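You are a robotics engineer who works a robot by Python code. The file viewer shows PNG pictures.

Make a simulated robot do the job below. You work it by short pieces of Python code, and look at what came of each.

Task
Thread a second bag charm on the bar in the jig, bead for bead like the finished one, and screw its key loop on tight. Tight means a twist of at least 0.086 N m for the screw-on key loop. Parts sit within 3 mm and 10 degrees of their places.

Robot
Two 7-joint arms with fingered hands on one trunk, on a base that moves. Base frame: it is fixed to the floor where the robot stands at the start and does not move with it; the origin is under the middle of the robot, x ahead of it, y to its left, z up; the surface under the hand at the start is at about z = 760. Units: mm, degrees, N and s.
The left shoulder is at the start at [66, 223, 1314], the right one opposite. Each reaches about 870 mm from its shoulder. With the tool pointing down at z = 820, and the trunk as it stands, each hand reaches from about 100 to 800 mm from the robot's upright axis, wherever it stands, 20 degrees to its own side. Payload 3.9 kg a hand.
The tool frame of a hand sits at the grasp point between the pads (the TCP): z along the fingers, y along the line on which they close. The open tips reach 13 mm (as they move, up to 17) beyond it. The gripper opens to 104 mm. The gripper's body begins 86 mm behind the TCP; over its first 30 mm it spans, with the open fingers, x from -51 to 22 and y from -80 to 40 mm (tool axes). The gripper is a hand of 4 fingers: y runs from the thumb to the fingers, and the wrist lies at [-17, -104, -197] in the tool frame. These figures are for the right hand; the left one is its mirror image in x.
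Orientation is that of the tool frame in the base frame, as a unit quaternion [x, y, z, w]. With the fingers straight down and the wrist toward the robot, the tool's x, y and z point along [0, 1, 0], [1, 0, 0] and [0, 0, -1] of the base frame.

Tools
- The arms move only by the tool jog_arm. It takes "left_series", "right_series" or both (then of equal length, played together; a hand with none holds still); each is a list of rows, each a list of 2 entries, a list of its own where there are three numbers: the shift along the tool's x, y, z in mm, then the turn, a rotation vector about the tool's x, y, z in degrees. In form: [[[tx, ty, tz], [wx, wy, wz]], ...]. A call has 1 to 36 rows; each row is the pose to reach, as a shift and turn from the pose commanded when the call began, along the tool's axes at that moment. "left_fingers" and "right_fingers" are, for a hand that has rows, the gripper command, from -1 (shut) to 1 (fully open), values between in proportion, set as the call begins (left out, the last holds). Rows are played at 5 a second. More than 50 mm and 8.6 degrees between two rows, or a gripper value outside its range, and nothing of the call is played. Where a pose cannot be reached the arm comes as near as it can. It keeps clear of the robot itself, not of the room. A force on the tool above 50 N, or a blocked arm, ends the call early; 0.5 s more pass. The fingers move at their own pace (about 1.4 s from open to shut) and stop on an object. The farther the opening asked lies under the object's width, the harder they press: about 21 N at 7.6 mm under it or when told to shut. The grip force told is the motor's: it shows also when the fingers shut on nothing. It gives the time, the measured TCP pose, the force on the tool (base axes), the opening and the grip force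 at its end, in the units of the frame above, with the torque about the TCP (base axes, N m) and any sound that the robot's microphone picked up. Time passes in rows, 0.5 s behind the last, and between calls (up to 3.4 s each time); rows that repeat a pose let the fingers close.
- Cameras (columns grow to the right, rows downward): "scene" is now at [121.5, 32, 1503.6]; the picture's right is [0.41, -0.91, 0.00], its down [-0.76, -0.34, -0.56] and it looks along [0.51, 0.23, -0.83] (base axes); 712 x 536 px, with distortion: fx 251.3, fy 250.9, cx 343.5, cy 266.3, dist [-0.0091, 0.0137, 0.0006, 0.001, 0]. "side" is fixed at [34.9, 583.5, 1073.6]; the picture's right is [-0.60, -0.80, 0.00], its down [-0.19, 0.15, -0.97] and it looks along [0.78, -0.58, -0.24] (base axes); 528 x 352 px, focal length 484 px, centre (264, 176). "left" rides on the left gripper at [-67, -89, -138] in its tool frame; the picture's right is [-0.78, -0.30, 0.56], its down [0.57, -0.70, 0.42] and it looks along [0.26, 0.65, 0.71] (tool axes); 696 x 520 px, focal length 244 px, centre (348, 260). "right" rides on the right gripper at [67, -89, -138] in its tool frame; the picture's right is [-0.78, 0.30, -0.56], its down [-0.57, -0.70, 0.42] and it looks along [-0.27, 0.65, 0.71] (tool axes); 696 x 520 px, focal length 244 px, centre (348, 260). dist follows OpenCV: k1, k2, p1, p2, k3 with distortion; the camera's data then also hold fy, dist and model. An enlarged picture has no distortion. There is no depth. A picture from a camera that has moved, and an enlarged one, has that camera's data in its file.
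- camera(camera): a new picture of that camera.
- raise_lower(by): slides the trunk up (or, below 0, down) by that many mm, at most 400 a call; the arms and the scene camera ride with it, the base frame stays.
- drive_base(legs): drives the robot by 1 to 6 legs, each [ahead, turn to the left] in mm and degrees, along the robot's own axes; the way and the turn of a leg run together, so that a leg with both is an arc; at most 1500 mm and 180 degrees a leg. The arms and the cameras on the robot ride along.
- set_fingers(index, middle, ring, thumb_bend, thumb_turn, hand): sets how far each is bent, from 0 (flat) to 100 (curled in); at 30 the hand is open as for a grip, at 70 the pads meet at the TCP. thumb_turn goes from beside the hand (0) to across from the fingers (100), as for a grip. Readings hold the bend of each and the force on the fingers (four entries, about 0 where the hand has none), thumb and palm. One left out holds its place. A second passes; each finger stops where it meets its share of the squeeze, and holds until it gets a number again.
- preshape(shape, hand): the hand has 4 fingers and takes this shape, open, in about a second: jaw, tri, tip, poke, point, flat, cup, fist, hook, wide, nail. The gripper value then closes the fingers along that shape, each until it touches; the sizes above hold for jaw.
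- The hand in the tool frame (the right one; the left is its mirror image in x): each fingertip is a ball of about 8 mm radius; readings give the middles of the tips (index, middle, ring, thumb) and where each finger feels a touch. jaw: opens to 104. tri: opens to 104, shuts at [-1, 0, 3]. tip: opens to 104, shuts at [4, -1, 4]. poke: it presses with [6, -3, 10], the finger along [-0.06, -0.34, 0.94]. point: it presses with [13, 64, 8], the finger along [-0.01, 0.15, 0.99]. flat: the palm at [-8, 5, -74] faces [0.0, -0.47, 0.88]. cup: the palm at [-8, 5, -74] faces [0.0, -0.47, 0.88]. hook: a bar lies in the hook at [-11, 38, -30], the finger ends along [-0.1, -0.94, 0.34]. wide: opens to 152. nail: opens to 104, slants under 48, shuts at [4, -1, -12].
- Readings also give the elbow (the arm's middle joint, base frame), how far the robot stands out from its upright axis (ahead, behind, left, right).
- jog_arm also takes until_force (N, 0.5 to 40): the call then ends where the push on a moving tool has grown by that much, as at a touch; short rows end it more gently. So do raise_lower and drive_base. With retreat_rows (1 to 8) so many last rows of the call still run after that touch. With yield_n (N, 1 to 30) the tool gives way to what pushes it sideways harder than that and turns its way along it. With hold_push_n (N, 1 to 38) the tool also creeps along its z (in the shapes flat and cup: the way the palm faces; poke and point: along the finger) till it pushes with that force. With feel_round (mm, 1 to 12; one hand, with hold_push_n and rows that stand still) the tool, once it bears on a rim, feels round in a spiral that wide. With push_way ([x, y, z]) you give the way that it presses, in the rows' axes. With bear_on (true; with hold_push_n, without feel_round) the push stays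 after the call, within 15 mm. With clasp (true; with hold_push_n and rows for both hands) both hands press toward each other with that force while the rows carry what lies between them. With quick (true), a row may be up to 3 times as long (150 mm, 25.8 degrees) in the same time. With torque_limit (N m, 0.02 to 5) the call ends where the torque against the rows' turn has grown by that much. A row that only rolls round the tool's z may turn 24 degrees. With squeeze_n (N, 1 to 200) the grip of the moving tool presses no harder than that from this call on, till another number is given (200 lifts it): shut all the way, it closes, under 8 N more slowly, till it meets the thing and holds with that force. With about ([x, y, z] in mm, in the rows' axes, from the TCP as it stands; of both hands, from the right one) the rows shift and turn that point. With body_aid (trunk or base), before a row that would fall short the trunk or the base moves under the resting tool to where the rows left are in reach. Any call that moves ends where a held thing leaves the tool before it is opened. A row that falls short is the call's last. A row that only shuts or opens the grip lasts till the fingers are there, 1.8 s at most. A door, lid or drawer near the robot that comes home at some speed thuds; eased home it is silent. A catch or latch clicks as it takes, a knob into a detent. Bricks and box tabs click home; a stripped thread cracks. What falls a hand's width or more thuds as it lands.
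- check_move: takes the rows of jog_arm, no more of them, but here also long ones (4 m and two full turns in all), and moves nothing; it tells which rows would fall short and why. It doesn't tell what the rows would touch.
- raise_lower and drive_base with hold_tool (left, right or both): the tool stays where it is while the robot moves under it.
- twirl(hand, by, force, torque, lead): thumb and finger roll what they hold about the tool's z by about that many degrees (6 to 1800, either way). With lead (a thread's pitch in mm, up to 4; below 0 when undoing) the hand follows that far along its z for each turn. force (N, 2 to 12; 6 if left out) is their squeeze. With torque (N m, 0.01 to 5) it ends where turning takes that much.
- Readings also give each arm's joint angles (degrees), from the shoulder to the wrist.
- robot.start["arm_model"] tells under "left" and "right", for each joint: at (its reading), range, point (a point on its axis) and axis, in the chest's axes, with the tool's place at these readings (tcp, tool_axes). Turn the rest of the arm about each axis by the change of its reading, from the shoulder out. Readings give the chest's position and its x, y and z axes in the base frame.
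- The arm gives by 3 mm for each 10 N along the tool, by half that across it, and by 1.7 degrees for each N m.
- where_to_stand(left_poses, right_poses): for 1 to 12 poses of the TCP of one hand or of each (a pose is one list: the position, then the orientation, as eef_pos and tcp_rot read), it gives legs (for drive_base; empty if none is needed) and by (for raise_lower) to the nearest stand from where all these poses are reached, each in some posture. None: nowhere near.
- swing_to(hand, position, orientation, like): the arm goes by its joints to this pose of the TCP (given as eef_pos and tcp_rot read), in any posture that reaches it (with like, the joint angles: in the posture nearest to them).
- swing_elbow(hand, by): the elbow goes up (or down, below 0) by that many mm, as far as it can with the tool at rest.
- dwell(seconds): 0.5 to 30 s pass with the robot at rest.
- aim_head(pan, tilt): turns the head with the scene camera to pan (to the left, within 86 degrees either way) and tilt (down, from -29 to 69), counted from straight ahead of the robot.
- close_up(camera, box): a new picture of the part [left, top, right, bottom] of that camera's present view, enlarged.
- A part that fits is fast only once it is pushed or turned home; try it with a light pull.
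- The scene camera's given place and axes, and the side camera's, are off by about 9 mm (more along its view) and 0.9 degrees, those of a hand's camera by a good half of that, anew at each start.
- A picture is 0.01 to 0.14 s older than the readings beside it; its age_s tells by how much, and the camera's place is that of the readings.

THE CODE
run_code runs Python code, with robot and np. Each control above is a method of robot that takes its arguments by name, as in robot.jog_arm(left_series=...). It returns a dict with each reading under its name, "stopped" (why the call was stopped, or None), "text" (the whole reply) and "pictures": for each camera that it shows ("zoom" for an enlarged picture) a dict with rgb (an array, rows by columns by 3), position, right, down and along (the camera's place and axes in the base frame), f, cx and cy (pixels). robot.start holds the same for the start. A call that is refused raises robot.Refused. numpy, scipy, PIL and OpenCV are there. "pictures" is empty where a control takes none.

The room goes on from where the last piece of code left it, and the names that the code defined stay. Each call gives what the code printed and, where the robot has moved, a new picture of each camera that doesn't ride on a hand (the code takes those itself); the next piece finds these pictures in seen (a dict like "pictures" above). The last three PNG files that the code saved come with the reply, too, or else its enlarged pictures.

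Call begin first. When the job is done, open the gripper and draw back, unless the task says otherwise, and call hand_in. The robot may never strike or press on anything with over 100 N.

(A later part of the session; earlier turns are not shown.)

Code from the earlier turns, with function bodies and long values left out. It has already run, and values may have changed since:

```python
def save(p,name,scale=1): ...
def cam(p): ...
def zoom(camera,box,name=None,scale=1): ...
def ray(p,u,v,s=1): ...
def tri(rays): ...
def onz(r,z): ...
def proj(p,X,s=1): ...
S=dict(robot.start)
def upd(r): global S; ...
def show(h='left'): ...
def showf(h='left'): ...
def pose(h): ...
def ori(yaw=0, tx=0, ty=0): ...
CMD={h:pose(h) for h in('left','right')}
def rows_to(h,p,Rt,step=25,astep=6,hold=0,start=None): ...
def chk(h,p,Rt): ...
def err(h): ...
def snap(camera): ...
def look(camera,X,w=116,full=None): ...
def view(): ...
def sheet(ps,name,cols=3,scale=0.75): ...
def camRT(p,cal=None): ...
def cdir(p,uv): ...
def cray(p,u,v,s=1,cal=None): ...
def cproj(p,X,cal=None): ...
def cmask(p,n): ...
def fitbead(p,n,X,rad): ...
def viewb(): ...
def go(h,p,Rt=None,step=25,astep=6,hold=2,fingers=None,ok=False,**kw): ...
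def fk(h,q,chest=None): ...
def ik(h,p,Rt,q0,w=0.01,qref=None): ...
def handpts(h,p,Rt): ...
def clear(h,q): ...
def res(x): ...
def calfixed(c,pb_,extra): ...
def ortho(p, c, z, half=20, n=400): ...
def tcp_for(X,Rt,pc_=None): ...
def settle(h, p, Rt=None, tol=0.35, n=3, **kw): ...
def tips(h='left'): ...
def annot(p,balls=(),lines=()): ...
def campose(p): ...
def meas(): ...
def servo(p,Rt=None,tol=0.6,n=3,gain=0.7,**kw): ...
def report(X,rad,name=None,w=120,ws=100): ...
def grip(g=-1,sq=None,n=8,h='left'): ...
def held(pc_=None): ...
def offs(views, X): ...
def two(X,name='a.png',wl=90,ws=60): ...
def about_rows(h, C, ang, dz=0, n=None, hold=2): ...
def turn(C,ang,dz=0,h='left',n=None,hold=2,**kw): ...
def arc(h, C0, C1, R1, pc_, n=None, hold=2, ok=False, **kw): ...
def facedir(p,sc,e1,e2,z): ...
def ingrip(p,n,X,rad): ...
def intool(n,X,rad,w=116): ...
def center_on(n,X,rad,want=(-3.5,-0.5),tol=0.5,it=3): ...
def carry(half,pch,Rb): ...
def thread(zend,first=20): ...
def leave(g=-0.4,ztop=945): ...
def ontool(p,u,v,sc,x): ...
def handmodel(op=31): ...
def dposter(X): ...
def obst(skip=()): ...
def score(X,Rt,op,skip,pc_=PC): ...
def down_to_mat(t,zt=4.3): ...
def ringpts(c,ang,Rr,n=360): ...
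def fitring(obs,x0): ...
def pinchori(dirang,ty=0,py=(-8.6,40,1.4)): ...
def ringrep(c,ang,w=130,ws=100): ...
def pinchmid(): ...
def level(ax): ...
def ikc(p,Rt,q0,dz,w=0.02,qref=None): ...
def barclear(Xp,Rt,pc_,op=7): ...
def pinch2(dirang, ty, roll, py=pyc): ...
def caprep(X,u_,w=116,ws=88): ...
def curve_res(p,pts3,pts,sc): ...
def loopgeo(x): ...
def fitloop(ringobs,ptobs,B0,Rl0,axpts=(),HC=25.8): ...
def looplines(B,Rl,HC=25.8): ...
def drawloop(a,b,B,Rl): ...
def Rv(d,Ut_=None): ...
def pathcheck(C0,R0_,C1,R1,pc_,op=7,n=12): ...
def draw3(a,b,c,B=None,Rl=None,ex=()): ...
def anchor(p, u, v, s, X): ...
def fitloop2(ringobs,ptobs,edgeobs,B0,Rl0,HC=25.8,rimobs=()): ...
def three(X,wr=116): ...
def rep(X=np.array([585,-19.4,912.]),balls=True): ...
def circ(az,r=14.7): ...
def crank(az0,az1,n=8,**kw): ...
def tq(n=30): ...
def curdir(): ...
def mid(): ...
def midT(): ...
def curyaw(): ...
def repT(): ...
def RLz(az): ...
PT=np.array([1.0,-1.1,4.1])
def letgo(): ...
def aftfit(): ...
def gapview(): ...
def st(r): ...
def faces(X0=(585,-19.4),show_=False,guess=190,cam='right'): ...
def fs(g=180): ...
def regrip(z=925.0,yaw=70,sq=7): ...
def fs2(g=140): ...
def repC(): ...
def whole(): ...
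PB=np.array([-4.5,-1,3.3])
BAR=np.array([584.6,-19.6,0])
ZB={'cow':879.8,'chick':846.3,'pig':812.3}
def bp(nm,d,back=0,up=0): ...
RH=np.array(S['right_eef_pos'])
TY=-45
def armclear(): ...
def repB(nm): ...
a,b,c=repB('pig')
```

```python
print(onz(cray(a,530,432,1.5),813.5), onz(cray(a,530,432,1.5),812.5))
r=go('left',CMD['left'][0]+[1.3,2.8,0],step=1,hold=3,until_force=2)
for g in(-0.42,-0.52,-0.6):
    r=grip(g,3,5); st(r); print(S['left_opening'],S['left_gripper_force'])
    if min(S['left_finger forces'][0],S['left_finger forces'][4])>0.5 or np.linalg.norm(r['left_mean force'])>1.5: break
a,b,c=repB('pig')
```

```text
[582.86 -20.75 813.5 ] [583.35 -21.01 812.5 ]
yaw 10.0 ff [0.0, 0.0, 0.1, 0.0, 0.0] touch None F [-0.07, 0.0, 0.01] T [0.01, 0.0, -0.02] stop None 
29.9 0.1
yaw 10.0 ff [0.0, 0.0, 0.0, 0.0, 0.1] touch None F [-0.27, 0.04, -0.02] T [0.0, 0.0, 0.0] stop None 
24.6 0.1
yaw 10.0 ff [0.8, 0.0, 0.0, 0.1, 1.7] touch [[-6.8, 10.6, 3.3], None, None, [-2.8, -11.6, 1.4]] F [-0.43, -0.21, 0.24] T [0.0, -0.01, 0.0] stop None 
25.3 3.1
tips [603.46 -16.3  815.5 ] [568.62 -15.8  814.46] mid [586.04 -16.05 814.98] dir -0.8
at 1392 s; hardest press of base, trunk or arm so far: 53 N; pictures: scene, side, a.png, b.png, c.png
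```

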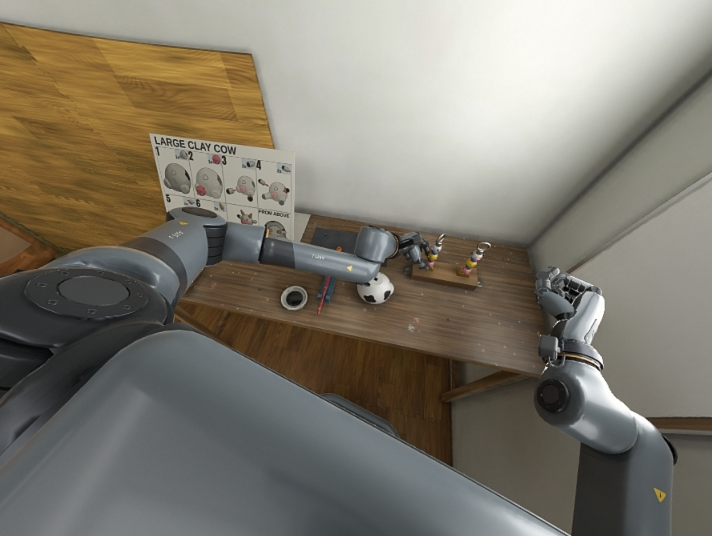

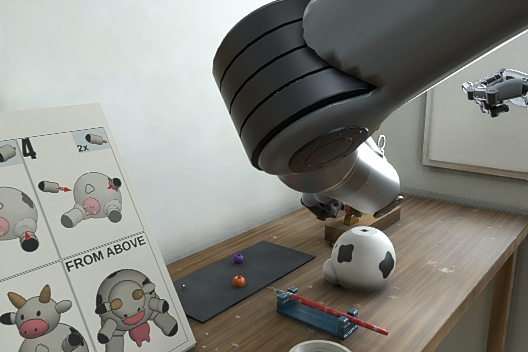

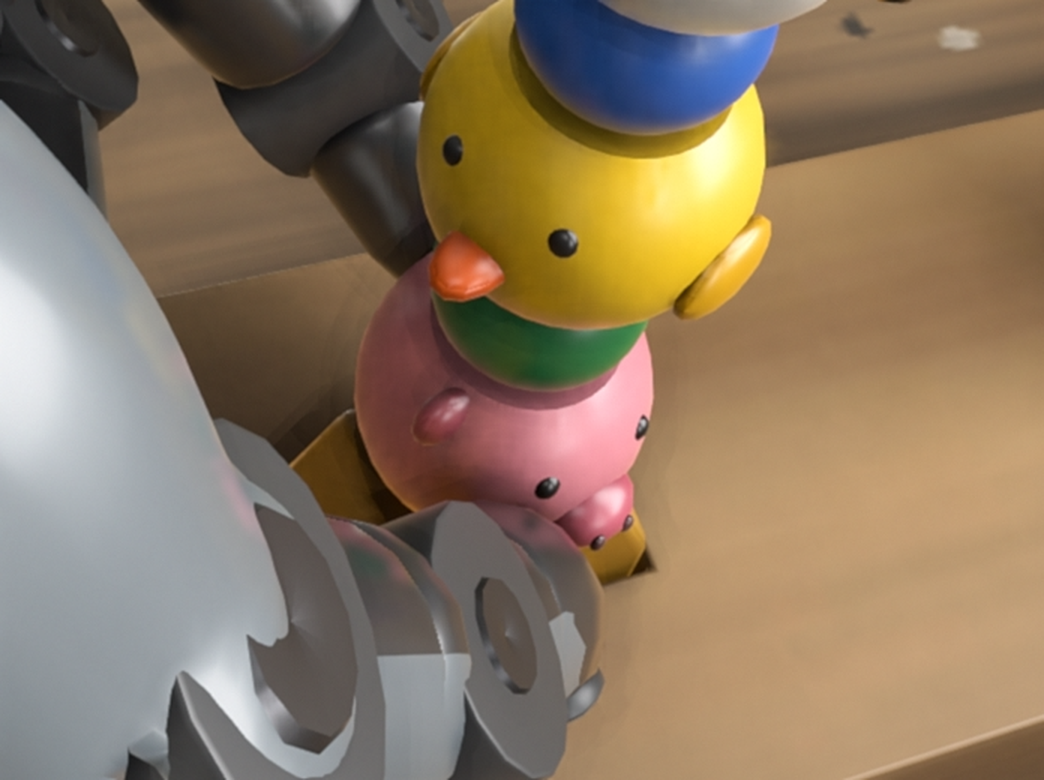

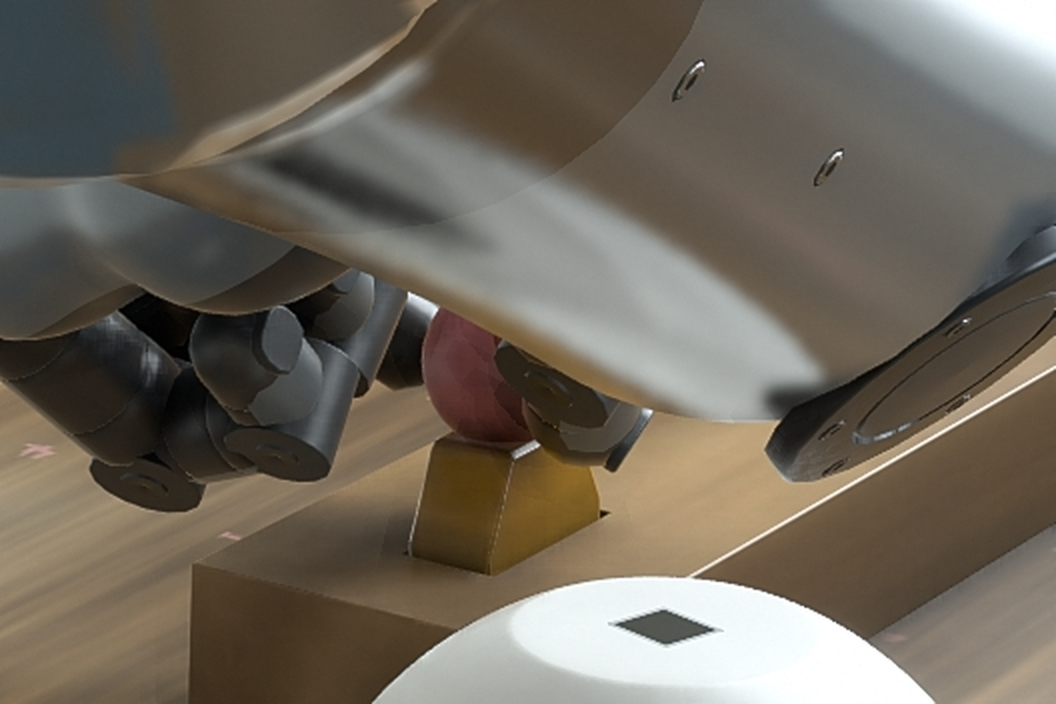

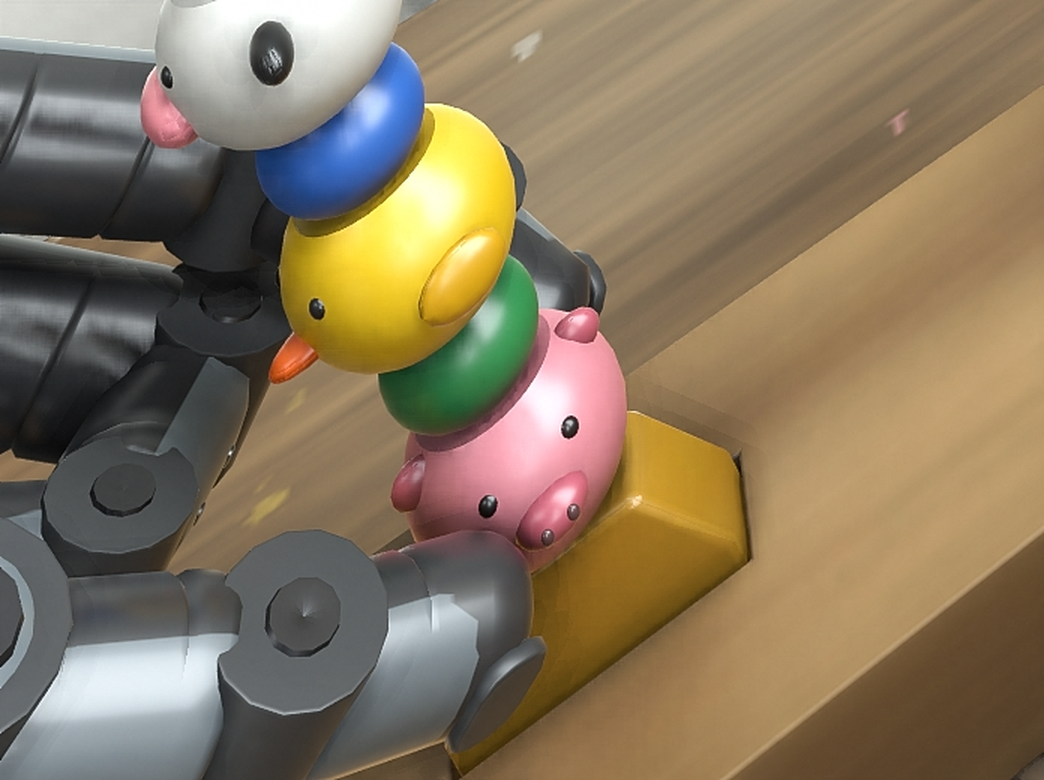

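```python
r=go('left',CMD['left'][0]+[-1.3,-0.8,0],step=0.7,hold=2); st(r)
Cb_=np.array([583.1,-19.8,813.])
r=turn(Cb_,-16,0,n=8,hold=3,until_force=2.5); st(r); armclear(); print(fs(200))
a,b,c=repB('pig')
```

```text
yaw 10.0 ff [1.3, 0.0, 0.0, 0.0, 1.3] touch [[-7.8, 11.3, 4.3], None, None, [-2.5, -11.2, 1.7]] F [-0.08, 0.16, -0.28] T [0.01, -0.01, -0.01] stop None 
yaw -6.0 ff [1.2, 0.1, 0.0, 0.0, 1.3] touch [[-9.6, 10.6, 4.9], None, None, [-3.8, -12.0, 3.8]] F [-0.33, 1.01, 0.39] T [0.02, -0.01, 0.0] stop None 
elbow [ 304.3  376.9 1108.8] wrist [515. 147. 952.] poster 153 ball 67 q [56.3, 47.3, -91.4, 90.5, 25.4, -10.0, 113.2]
{'cow': None, 'chick': None, 'pig': 208.3}
tips [602.16 -22.69 814.63] [569.44 -12.93 814.8 ] mid [585.8  -17.81 814.72] dir -16.6
at 1396 s; hardest press of base, trunk or arm so far: 53 N; pictures: scene, side, a.png, b.png, c.png
```

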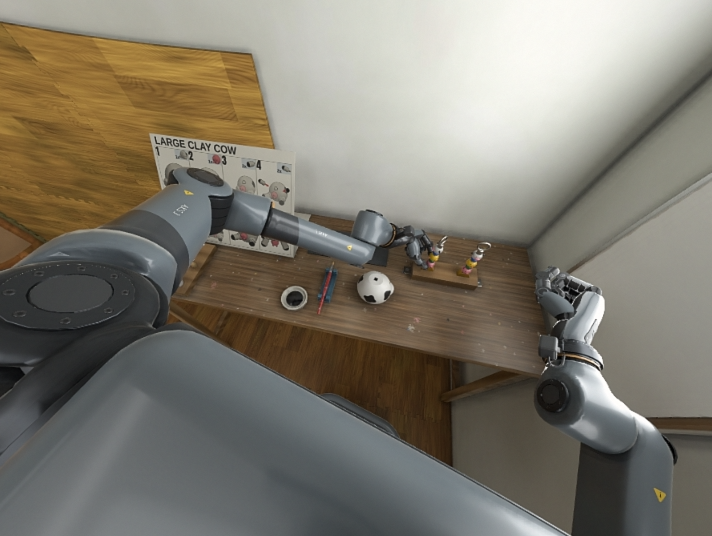

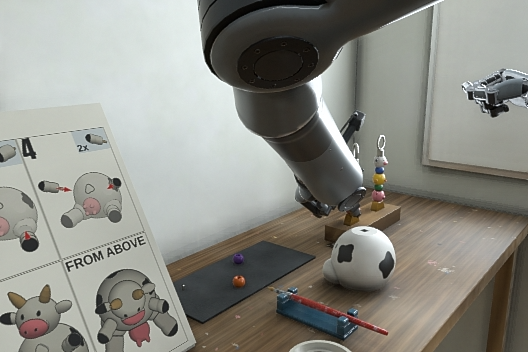

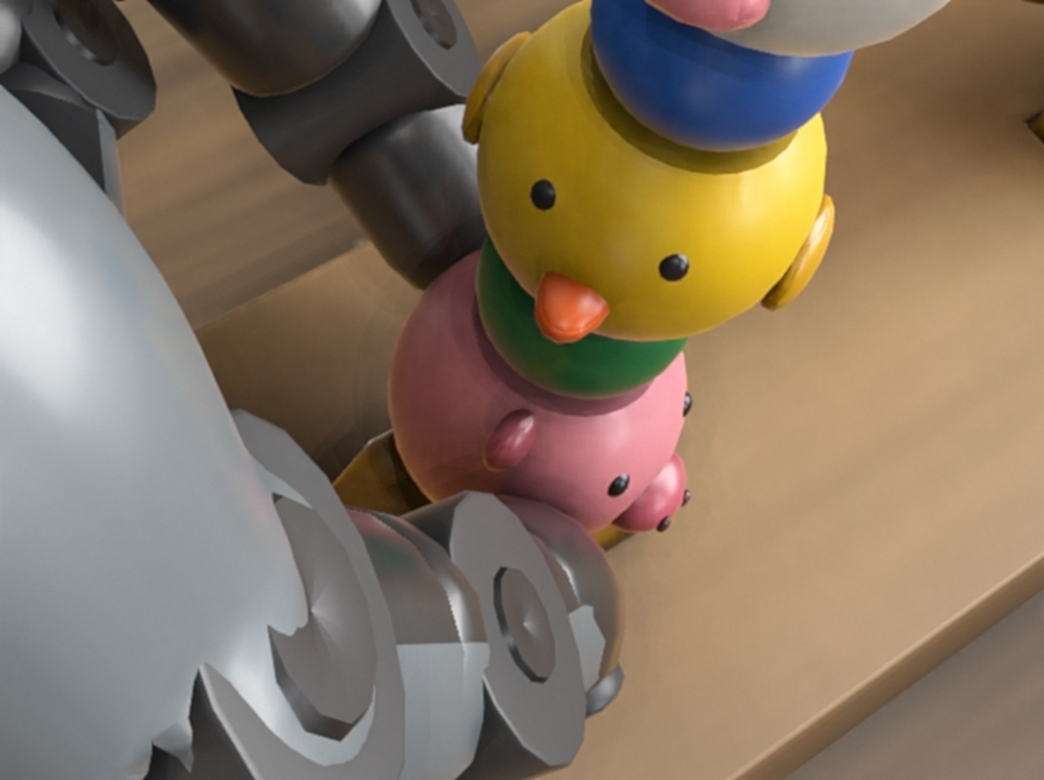

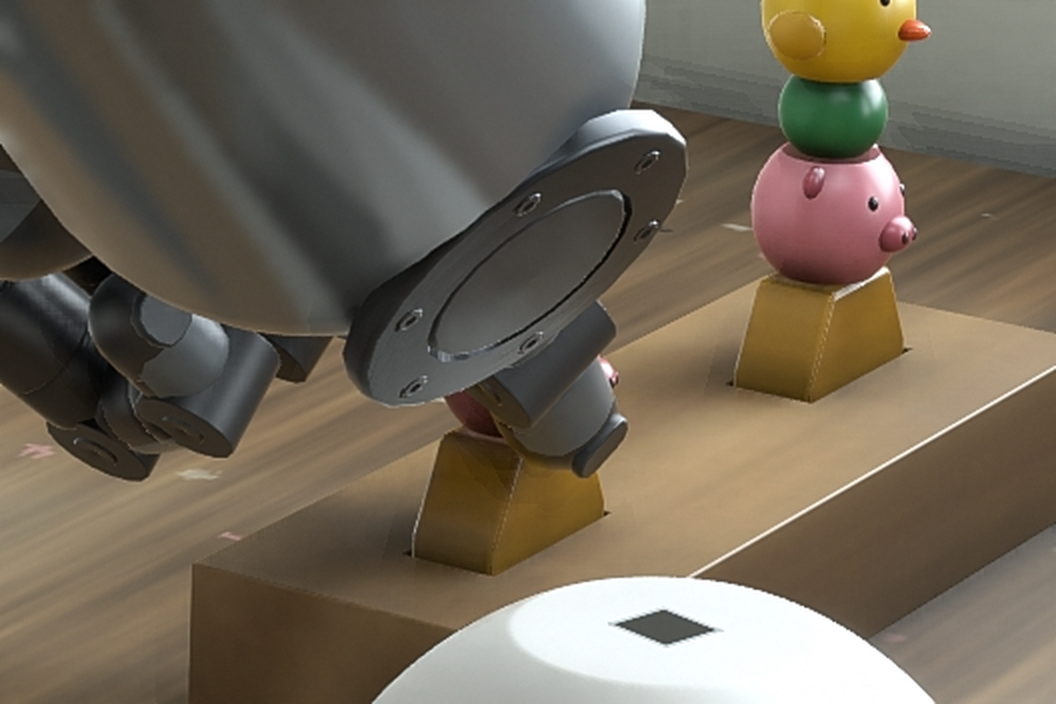

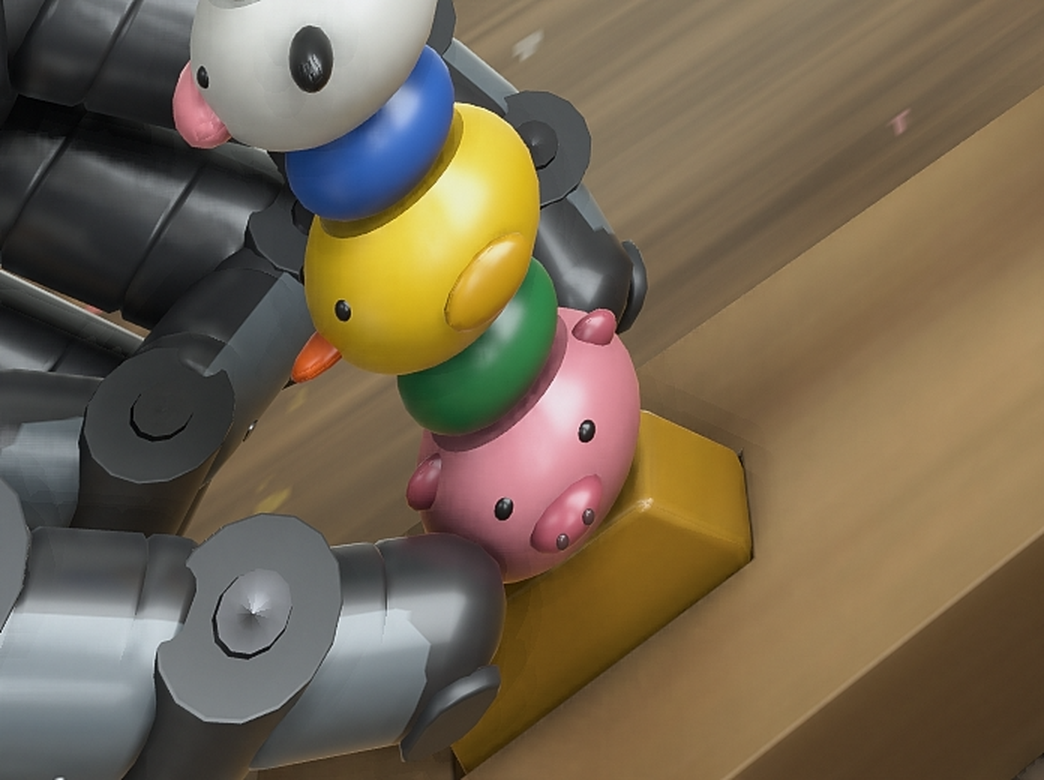

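```python
r=grip(-0.35,None,5)
arc('left',None,np.array([583.3,-19.6,812.6]),pinchori(0,TY),PB,n=7,hold=3,until_force=2)
r=grip(-0.7,6,8); st(r); print(S['left_opening'],S['left_gripper_force'])
a,b,c=repB('pig'); print(onz(cray(a,530,432,1.5),813.5))
```

```text
yaw 10.0 ff [5.4, 0.0, 0.0, 0.0, 4.9] touch [[-7.9, 8.6, 4.0], None, None, [-2.1, -12.0, 1.8]] F [0.17, 0.14, 0.15] T [-0.01, 0.01, 0.03] stop None 
17.6 6.2
tips [600.69 -21.82 814.02] [566.35 -21.09 813.17] mid [583.52 -21.46 813.6 ] dir -1.2
[582.82 -20.76 813.5 ]
at 1402 s; hardest press of base, trunk or arm so far: 53 N; pictures: scene, side, a.png, b.png, c.png
```

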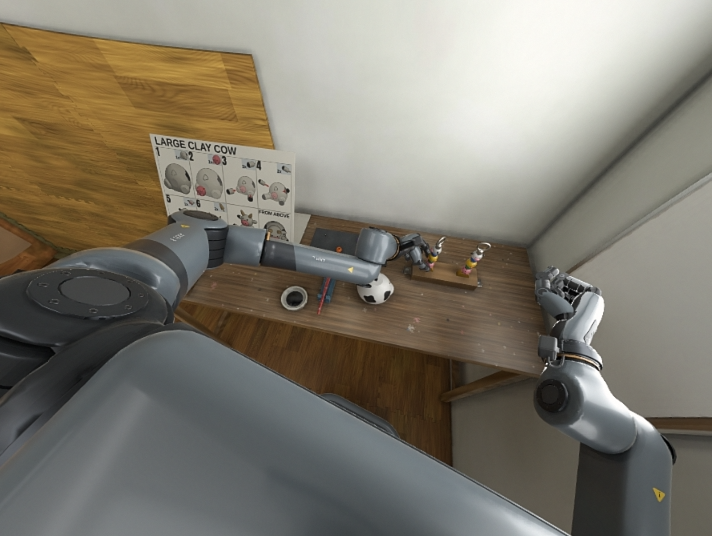

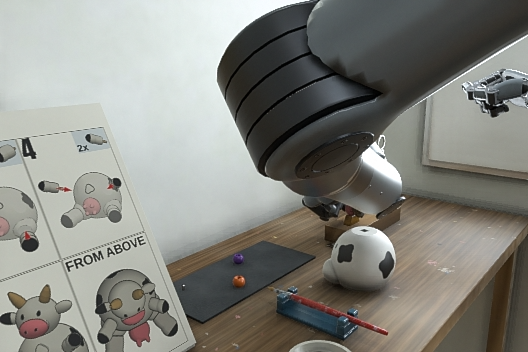

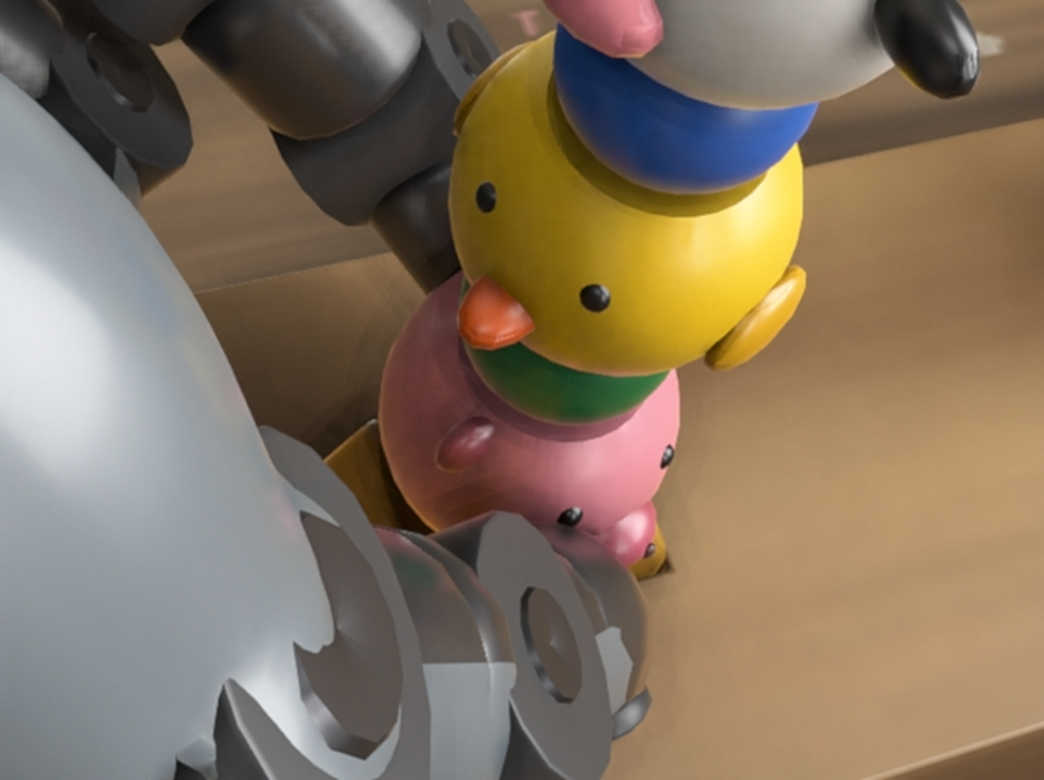

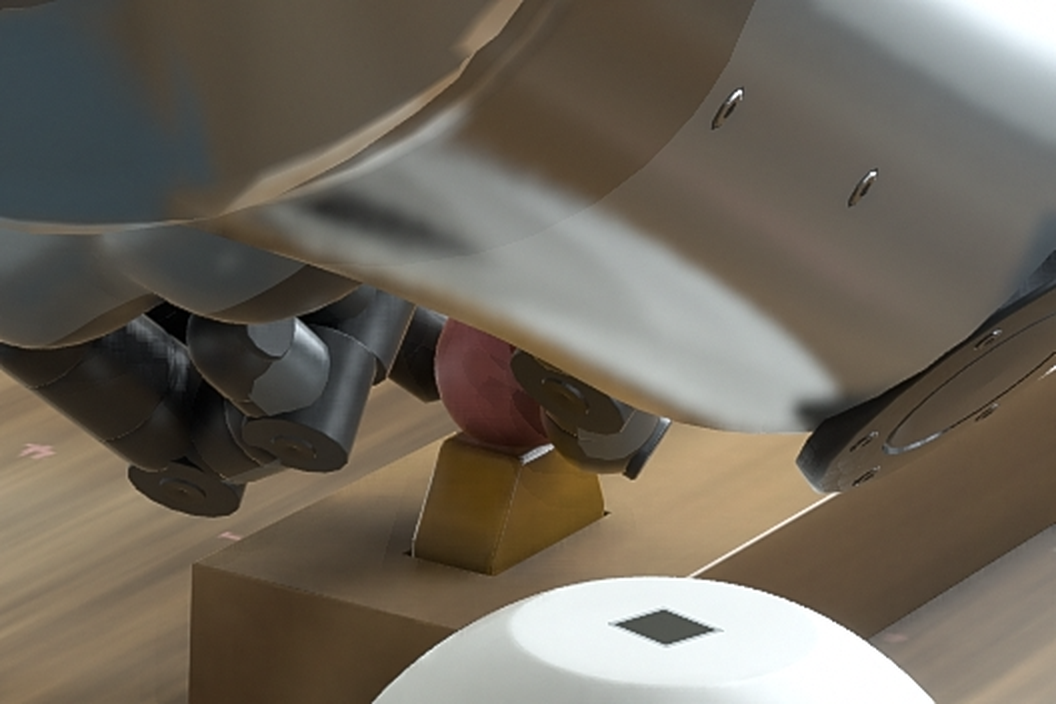

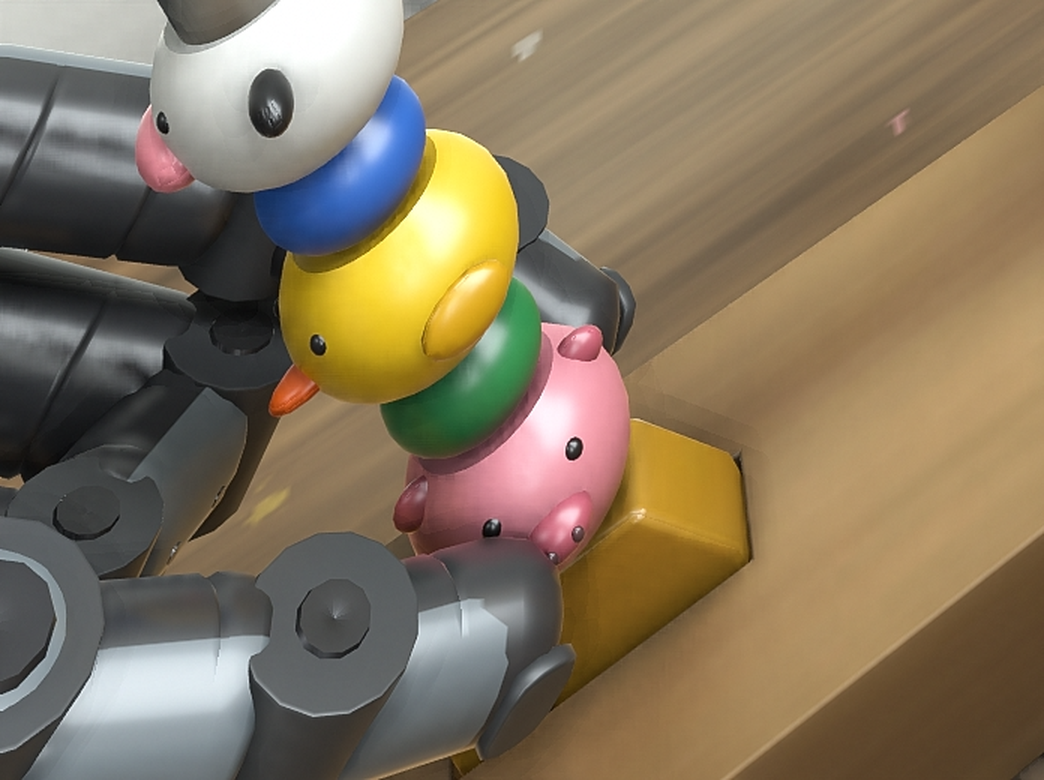

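```python
Cb_=CMD['left'][0]+CMD['left'][1].apply([-5,-1.7,3])
for i in range(2):
    r=turn(Cb_,-8,0,n=5,hold=1,until_force=3); st(r); print(fs(200))
tq(6)
a,b,c=repB('pig')
```

```text
yaw 2.0 ff [7.1, 0.1, 0.0, 0.0, 5.3] touch [[-9.5, 9.9, 4.3], None, None, [-2.6, -13.0, 2.4]] F None T [-0.02, -0.02, 0.11] stop None 
{'cow': None, 'chick': None, 'pig': None}
yaw -6.0 ff [4.3, 0.0, 0.0, 0.0, 3.0] touch [[-9.0, 9.2, 5.3], None, None, [-3.0, -13.1, 4.5]] F None T [0.0, -0.03, 0.11] stop None 
{'cow': None, 'chick': None, 'pig': 207.4}
torque [-0.0017, -0.0083, 0.0467] +- [0.0089, 0.008, 0.0019] force [0.72 2.7  0.02] ff [5.73 0.   0.02 0.   4.5  0.02] clock 1409.0
tips [600.77 -26.31 813.31] [569.29 -14.9  812.61] mid [585.03 -20.61 812.96] dir -19.9
at 1409 s; hardest press of base, trunk or arm so far: 53 N; pictures: scene, side, a.png, b.png, c.png
```

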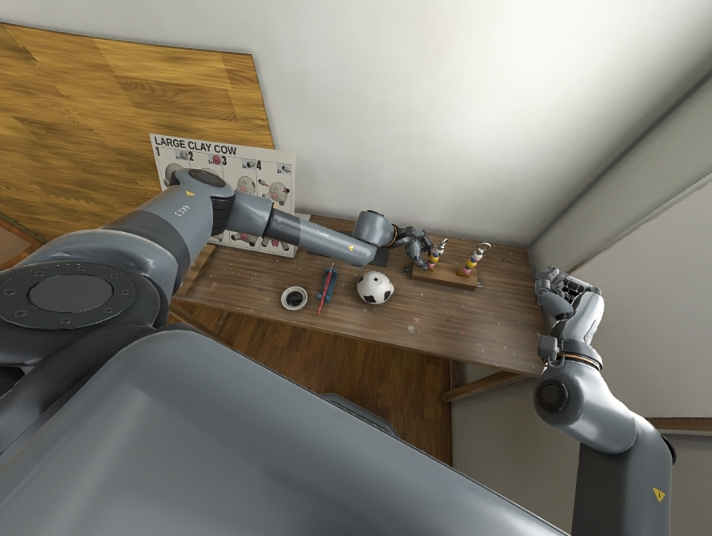

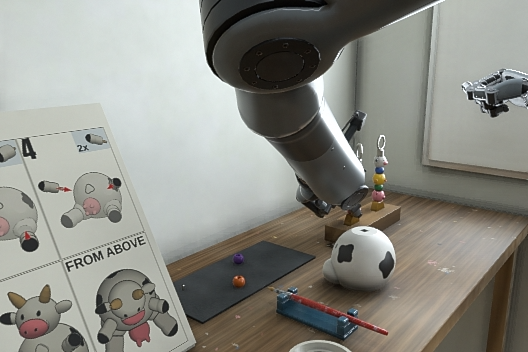

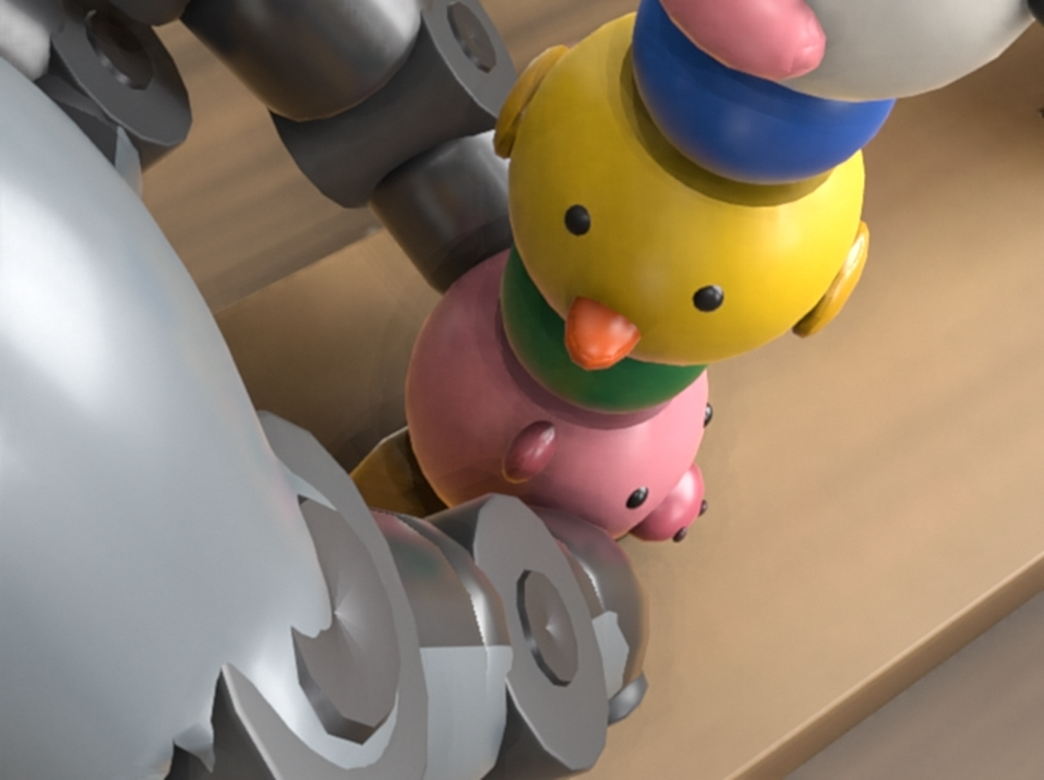

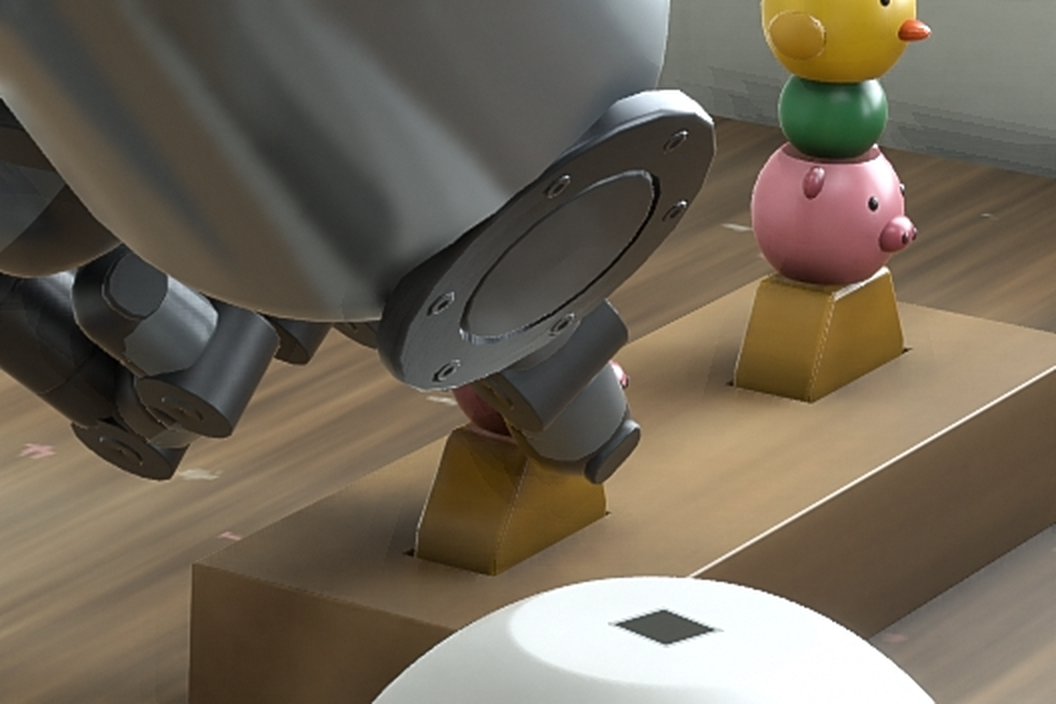

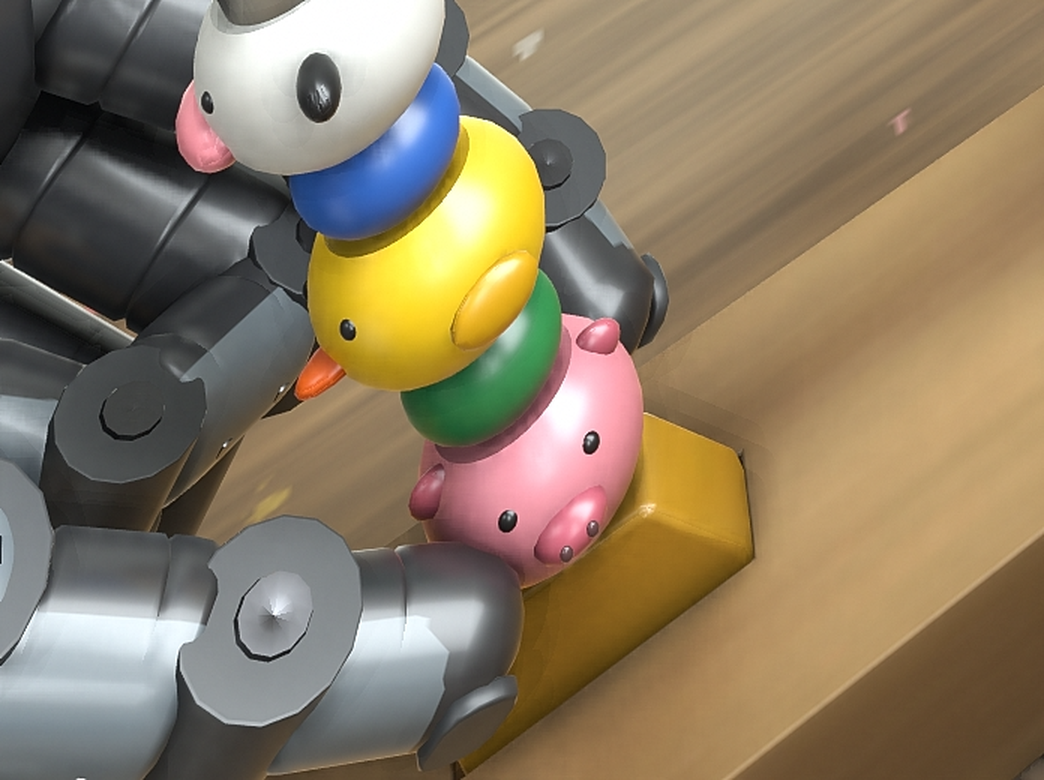

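```python
r=turn(Cb_,+4,0,n=3,hold=0)
r=grip(-0.25,None,7); st(r)
arc('left',None,bp('pig',-12,35,12),pinchori(-12,TY),PB,n=8,hold=0,until_force=2)
arc('left',None,bp('cow',-12,60,30),pinchori(-12,TY),PB,n=10,hold=0,until_force=3)
arc('left',None,bp('cow',-12,55,85),ori(-30),PB,n=16,hold=1,until_force=3); armclear()
r=upd(robot.preshape(shape='tri',hand='left')); r=grip(-0.65,None,7); showf()
print(fs(200),fs2())
a,b,c=repT()
```

```text
yaw -2.0 ff [0.1, 0.0, 0.0, 0.0, 0.0] touch None F [0.03, 0.69, -0.31] T [-0.02, 0.02, -0.01] stop None 
elbow [ 326.7  327.5 1358.4] wrist [ 518.  103. 1166.] poster 276 ball 268 q [113.5, 51.2, -127.6, 110.8, 55.9, -22.8, 78.8]
left tri open 19.4 bend [64.0, 63.0, 95.0, 63.0, 100.0] tips [[-8.2, 16.9, 3.4], [11.3, 16.8, 4.0], [30.1, -7.4, -53.2], [-0.4, -17.4, 3.1]] ff [0.0, 0.0, 0.0, 0.0, 0.1, 0.0]
{'cow': None, 'chick': None, 'pig': 210.6} {'cow': np.float64(108.0), 'chick': np.float64(127.0), 'pig': None}
tips [609.61  20.69 964.41] [619.26  37.63 963.8 ] [583.79  44.58 964.91] centre [598.6   37.65 963.81] yaw -30.0 rshift [ 1.  -1.  -0.1]
at 1427 s; hardest press of base, trunk or arm so far: 53 N; pictures: scene, side, a.png, b.png, c.png
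```

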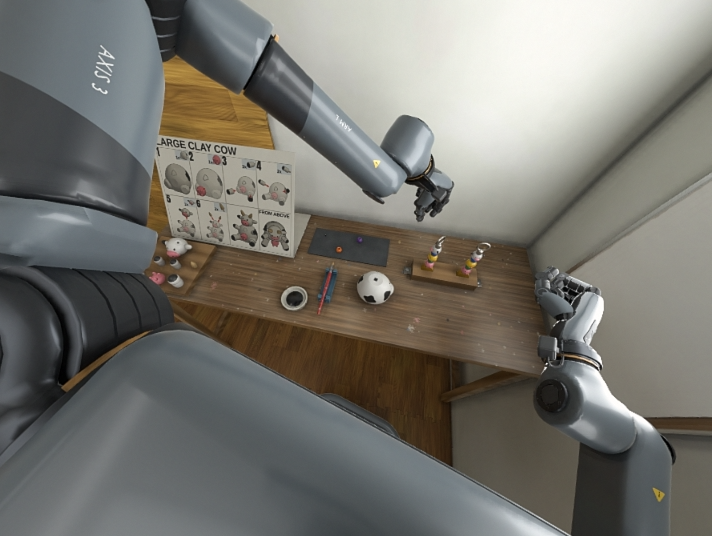

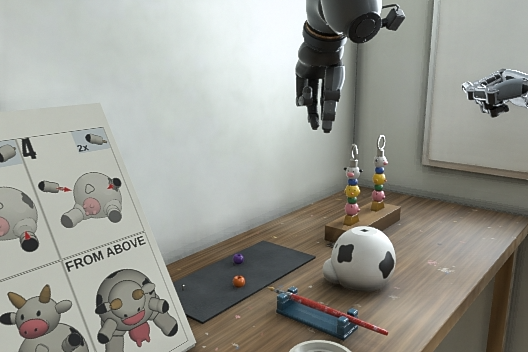

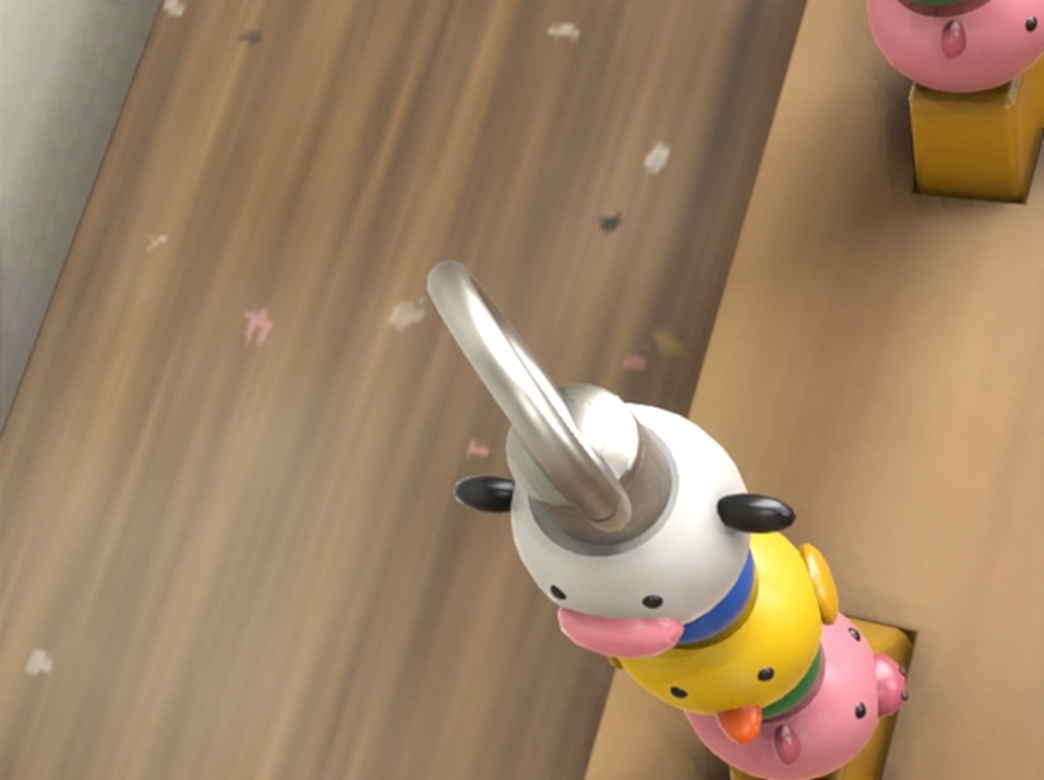

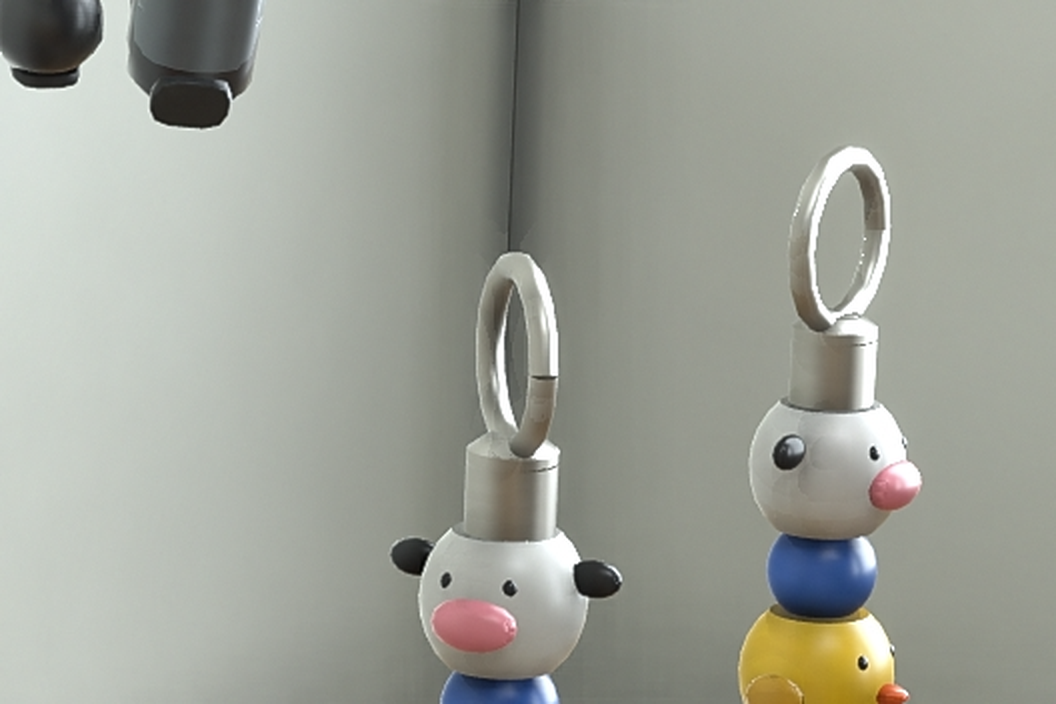

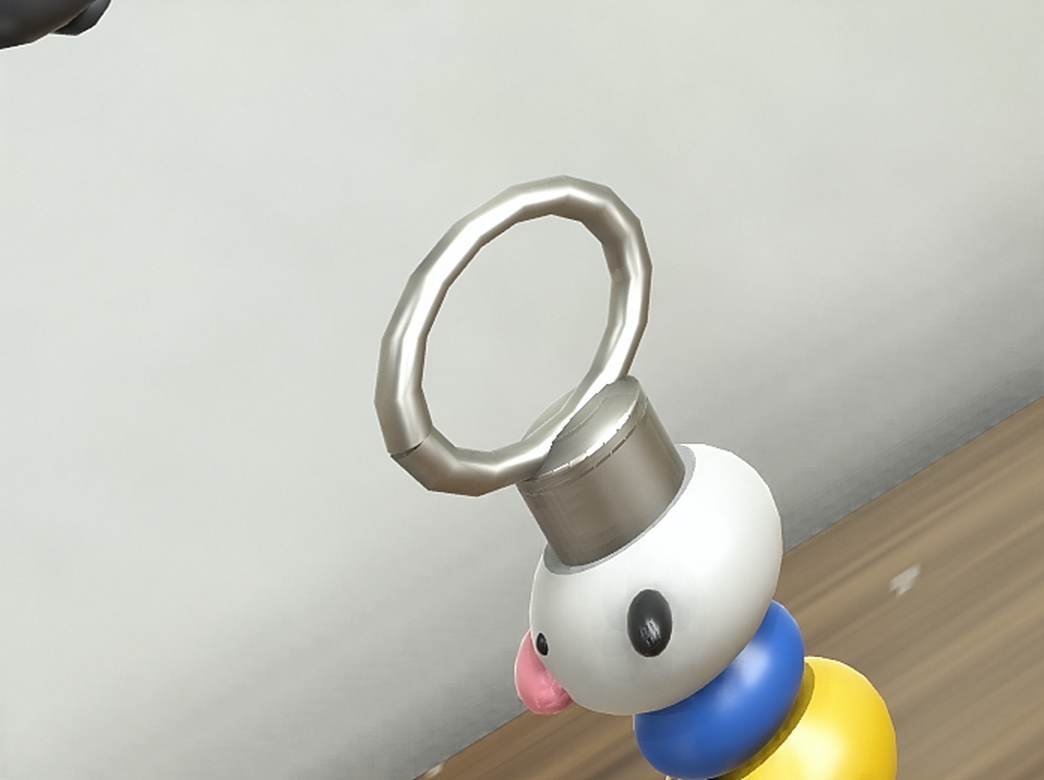

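```python
r=upd(robot.swing_elbow(hand='left',by=-110)); armclear()
arc('left',None,np.array([584.6,-20.3,950]),ori(-70),PT,n=14,hold=0)
arc('left',None,np.array([584.6,-20.3,950]),ori(-110),PT,n=10,hold=1); armclear()
arc('left',None,np.array([584.4,-20.3,923.5]),ori(-110),PT,n=8,hold=3,until_force=1.5); show()
r=grip(-1,8,12); st(r)
r=go('left',CMD['left'][0]+[0,0,-1.0],step=0.5,hold=3); st(r)
a,b,c=repT()
```

```text
elbow [ 325.2  387.3 1247.2] wrist [ 520.  102. 1166.] poster 243 ball 269 q [83.3, 57.8, -91.0, 111.2, 57.1, -45.6, 57.4]
elbow [ 370.9  296.1 1203.1] wrist [ 637.   69. 1151.] poster 223 ball 280 q [79.4, 35.8, -72.1, 74.6, 119.4, -68.3, -63.9]
left pos [586.5, -21.7, 927.2] q [0.985, -0.175, -0.001, 0.001] F [-0.7, 0.0, 0.0] T [0.0, -0.01, 0.02] open 19.4 gf 0.1 stopped None
yaw -110.0 ff [2.7, 4.8, 0.0, 0.0, 6.9] touch [[-7.3, 1.4, 1.7], [9.5, 3.4, 4.7], None, [-0.1, -2.2, -0.3]] F [0.11, 0.02, -0.01] T [-0.04, 0.02, -0.04] stop None 
yaw -110.0 ff [2.5, 5.1, 0.1, 0.2, 6.8] touch [[-6.2, 0.6, 1.2], [9.5, 2.8, 5.3], None, [-0.5, -2.1, -0.7]] F [0.32, -0.43, -0.38] T [-0.02, 0.02, -0.06] stop None 
tips [575.68 -24.51 923.3 ] [591.49 -31.63 922.52] [586.48 -13.47 923.88] centre [585.54 -20.05 922.5 ] yaw -110.0 rshift [ 1.1 -1.1 -0.2]
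at 1441 s; hardest press of base, trunk or arm so far: 53 N; pictures: scene, side, a.png, b.png, c.png
```

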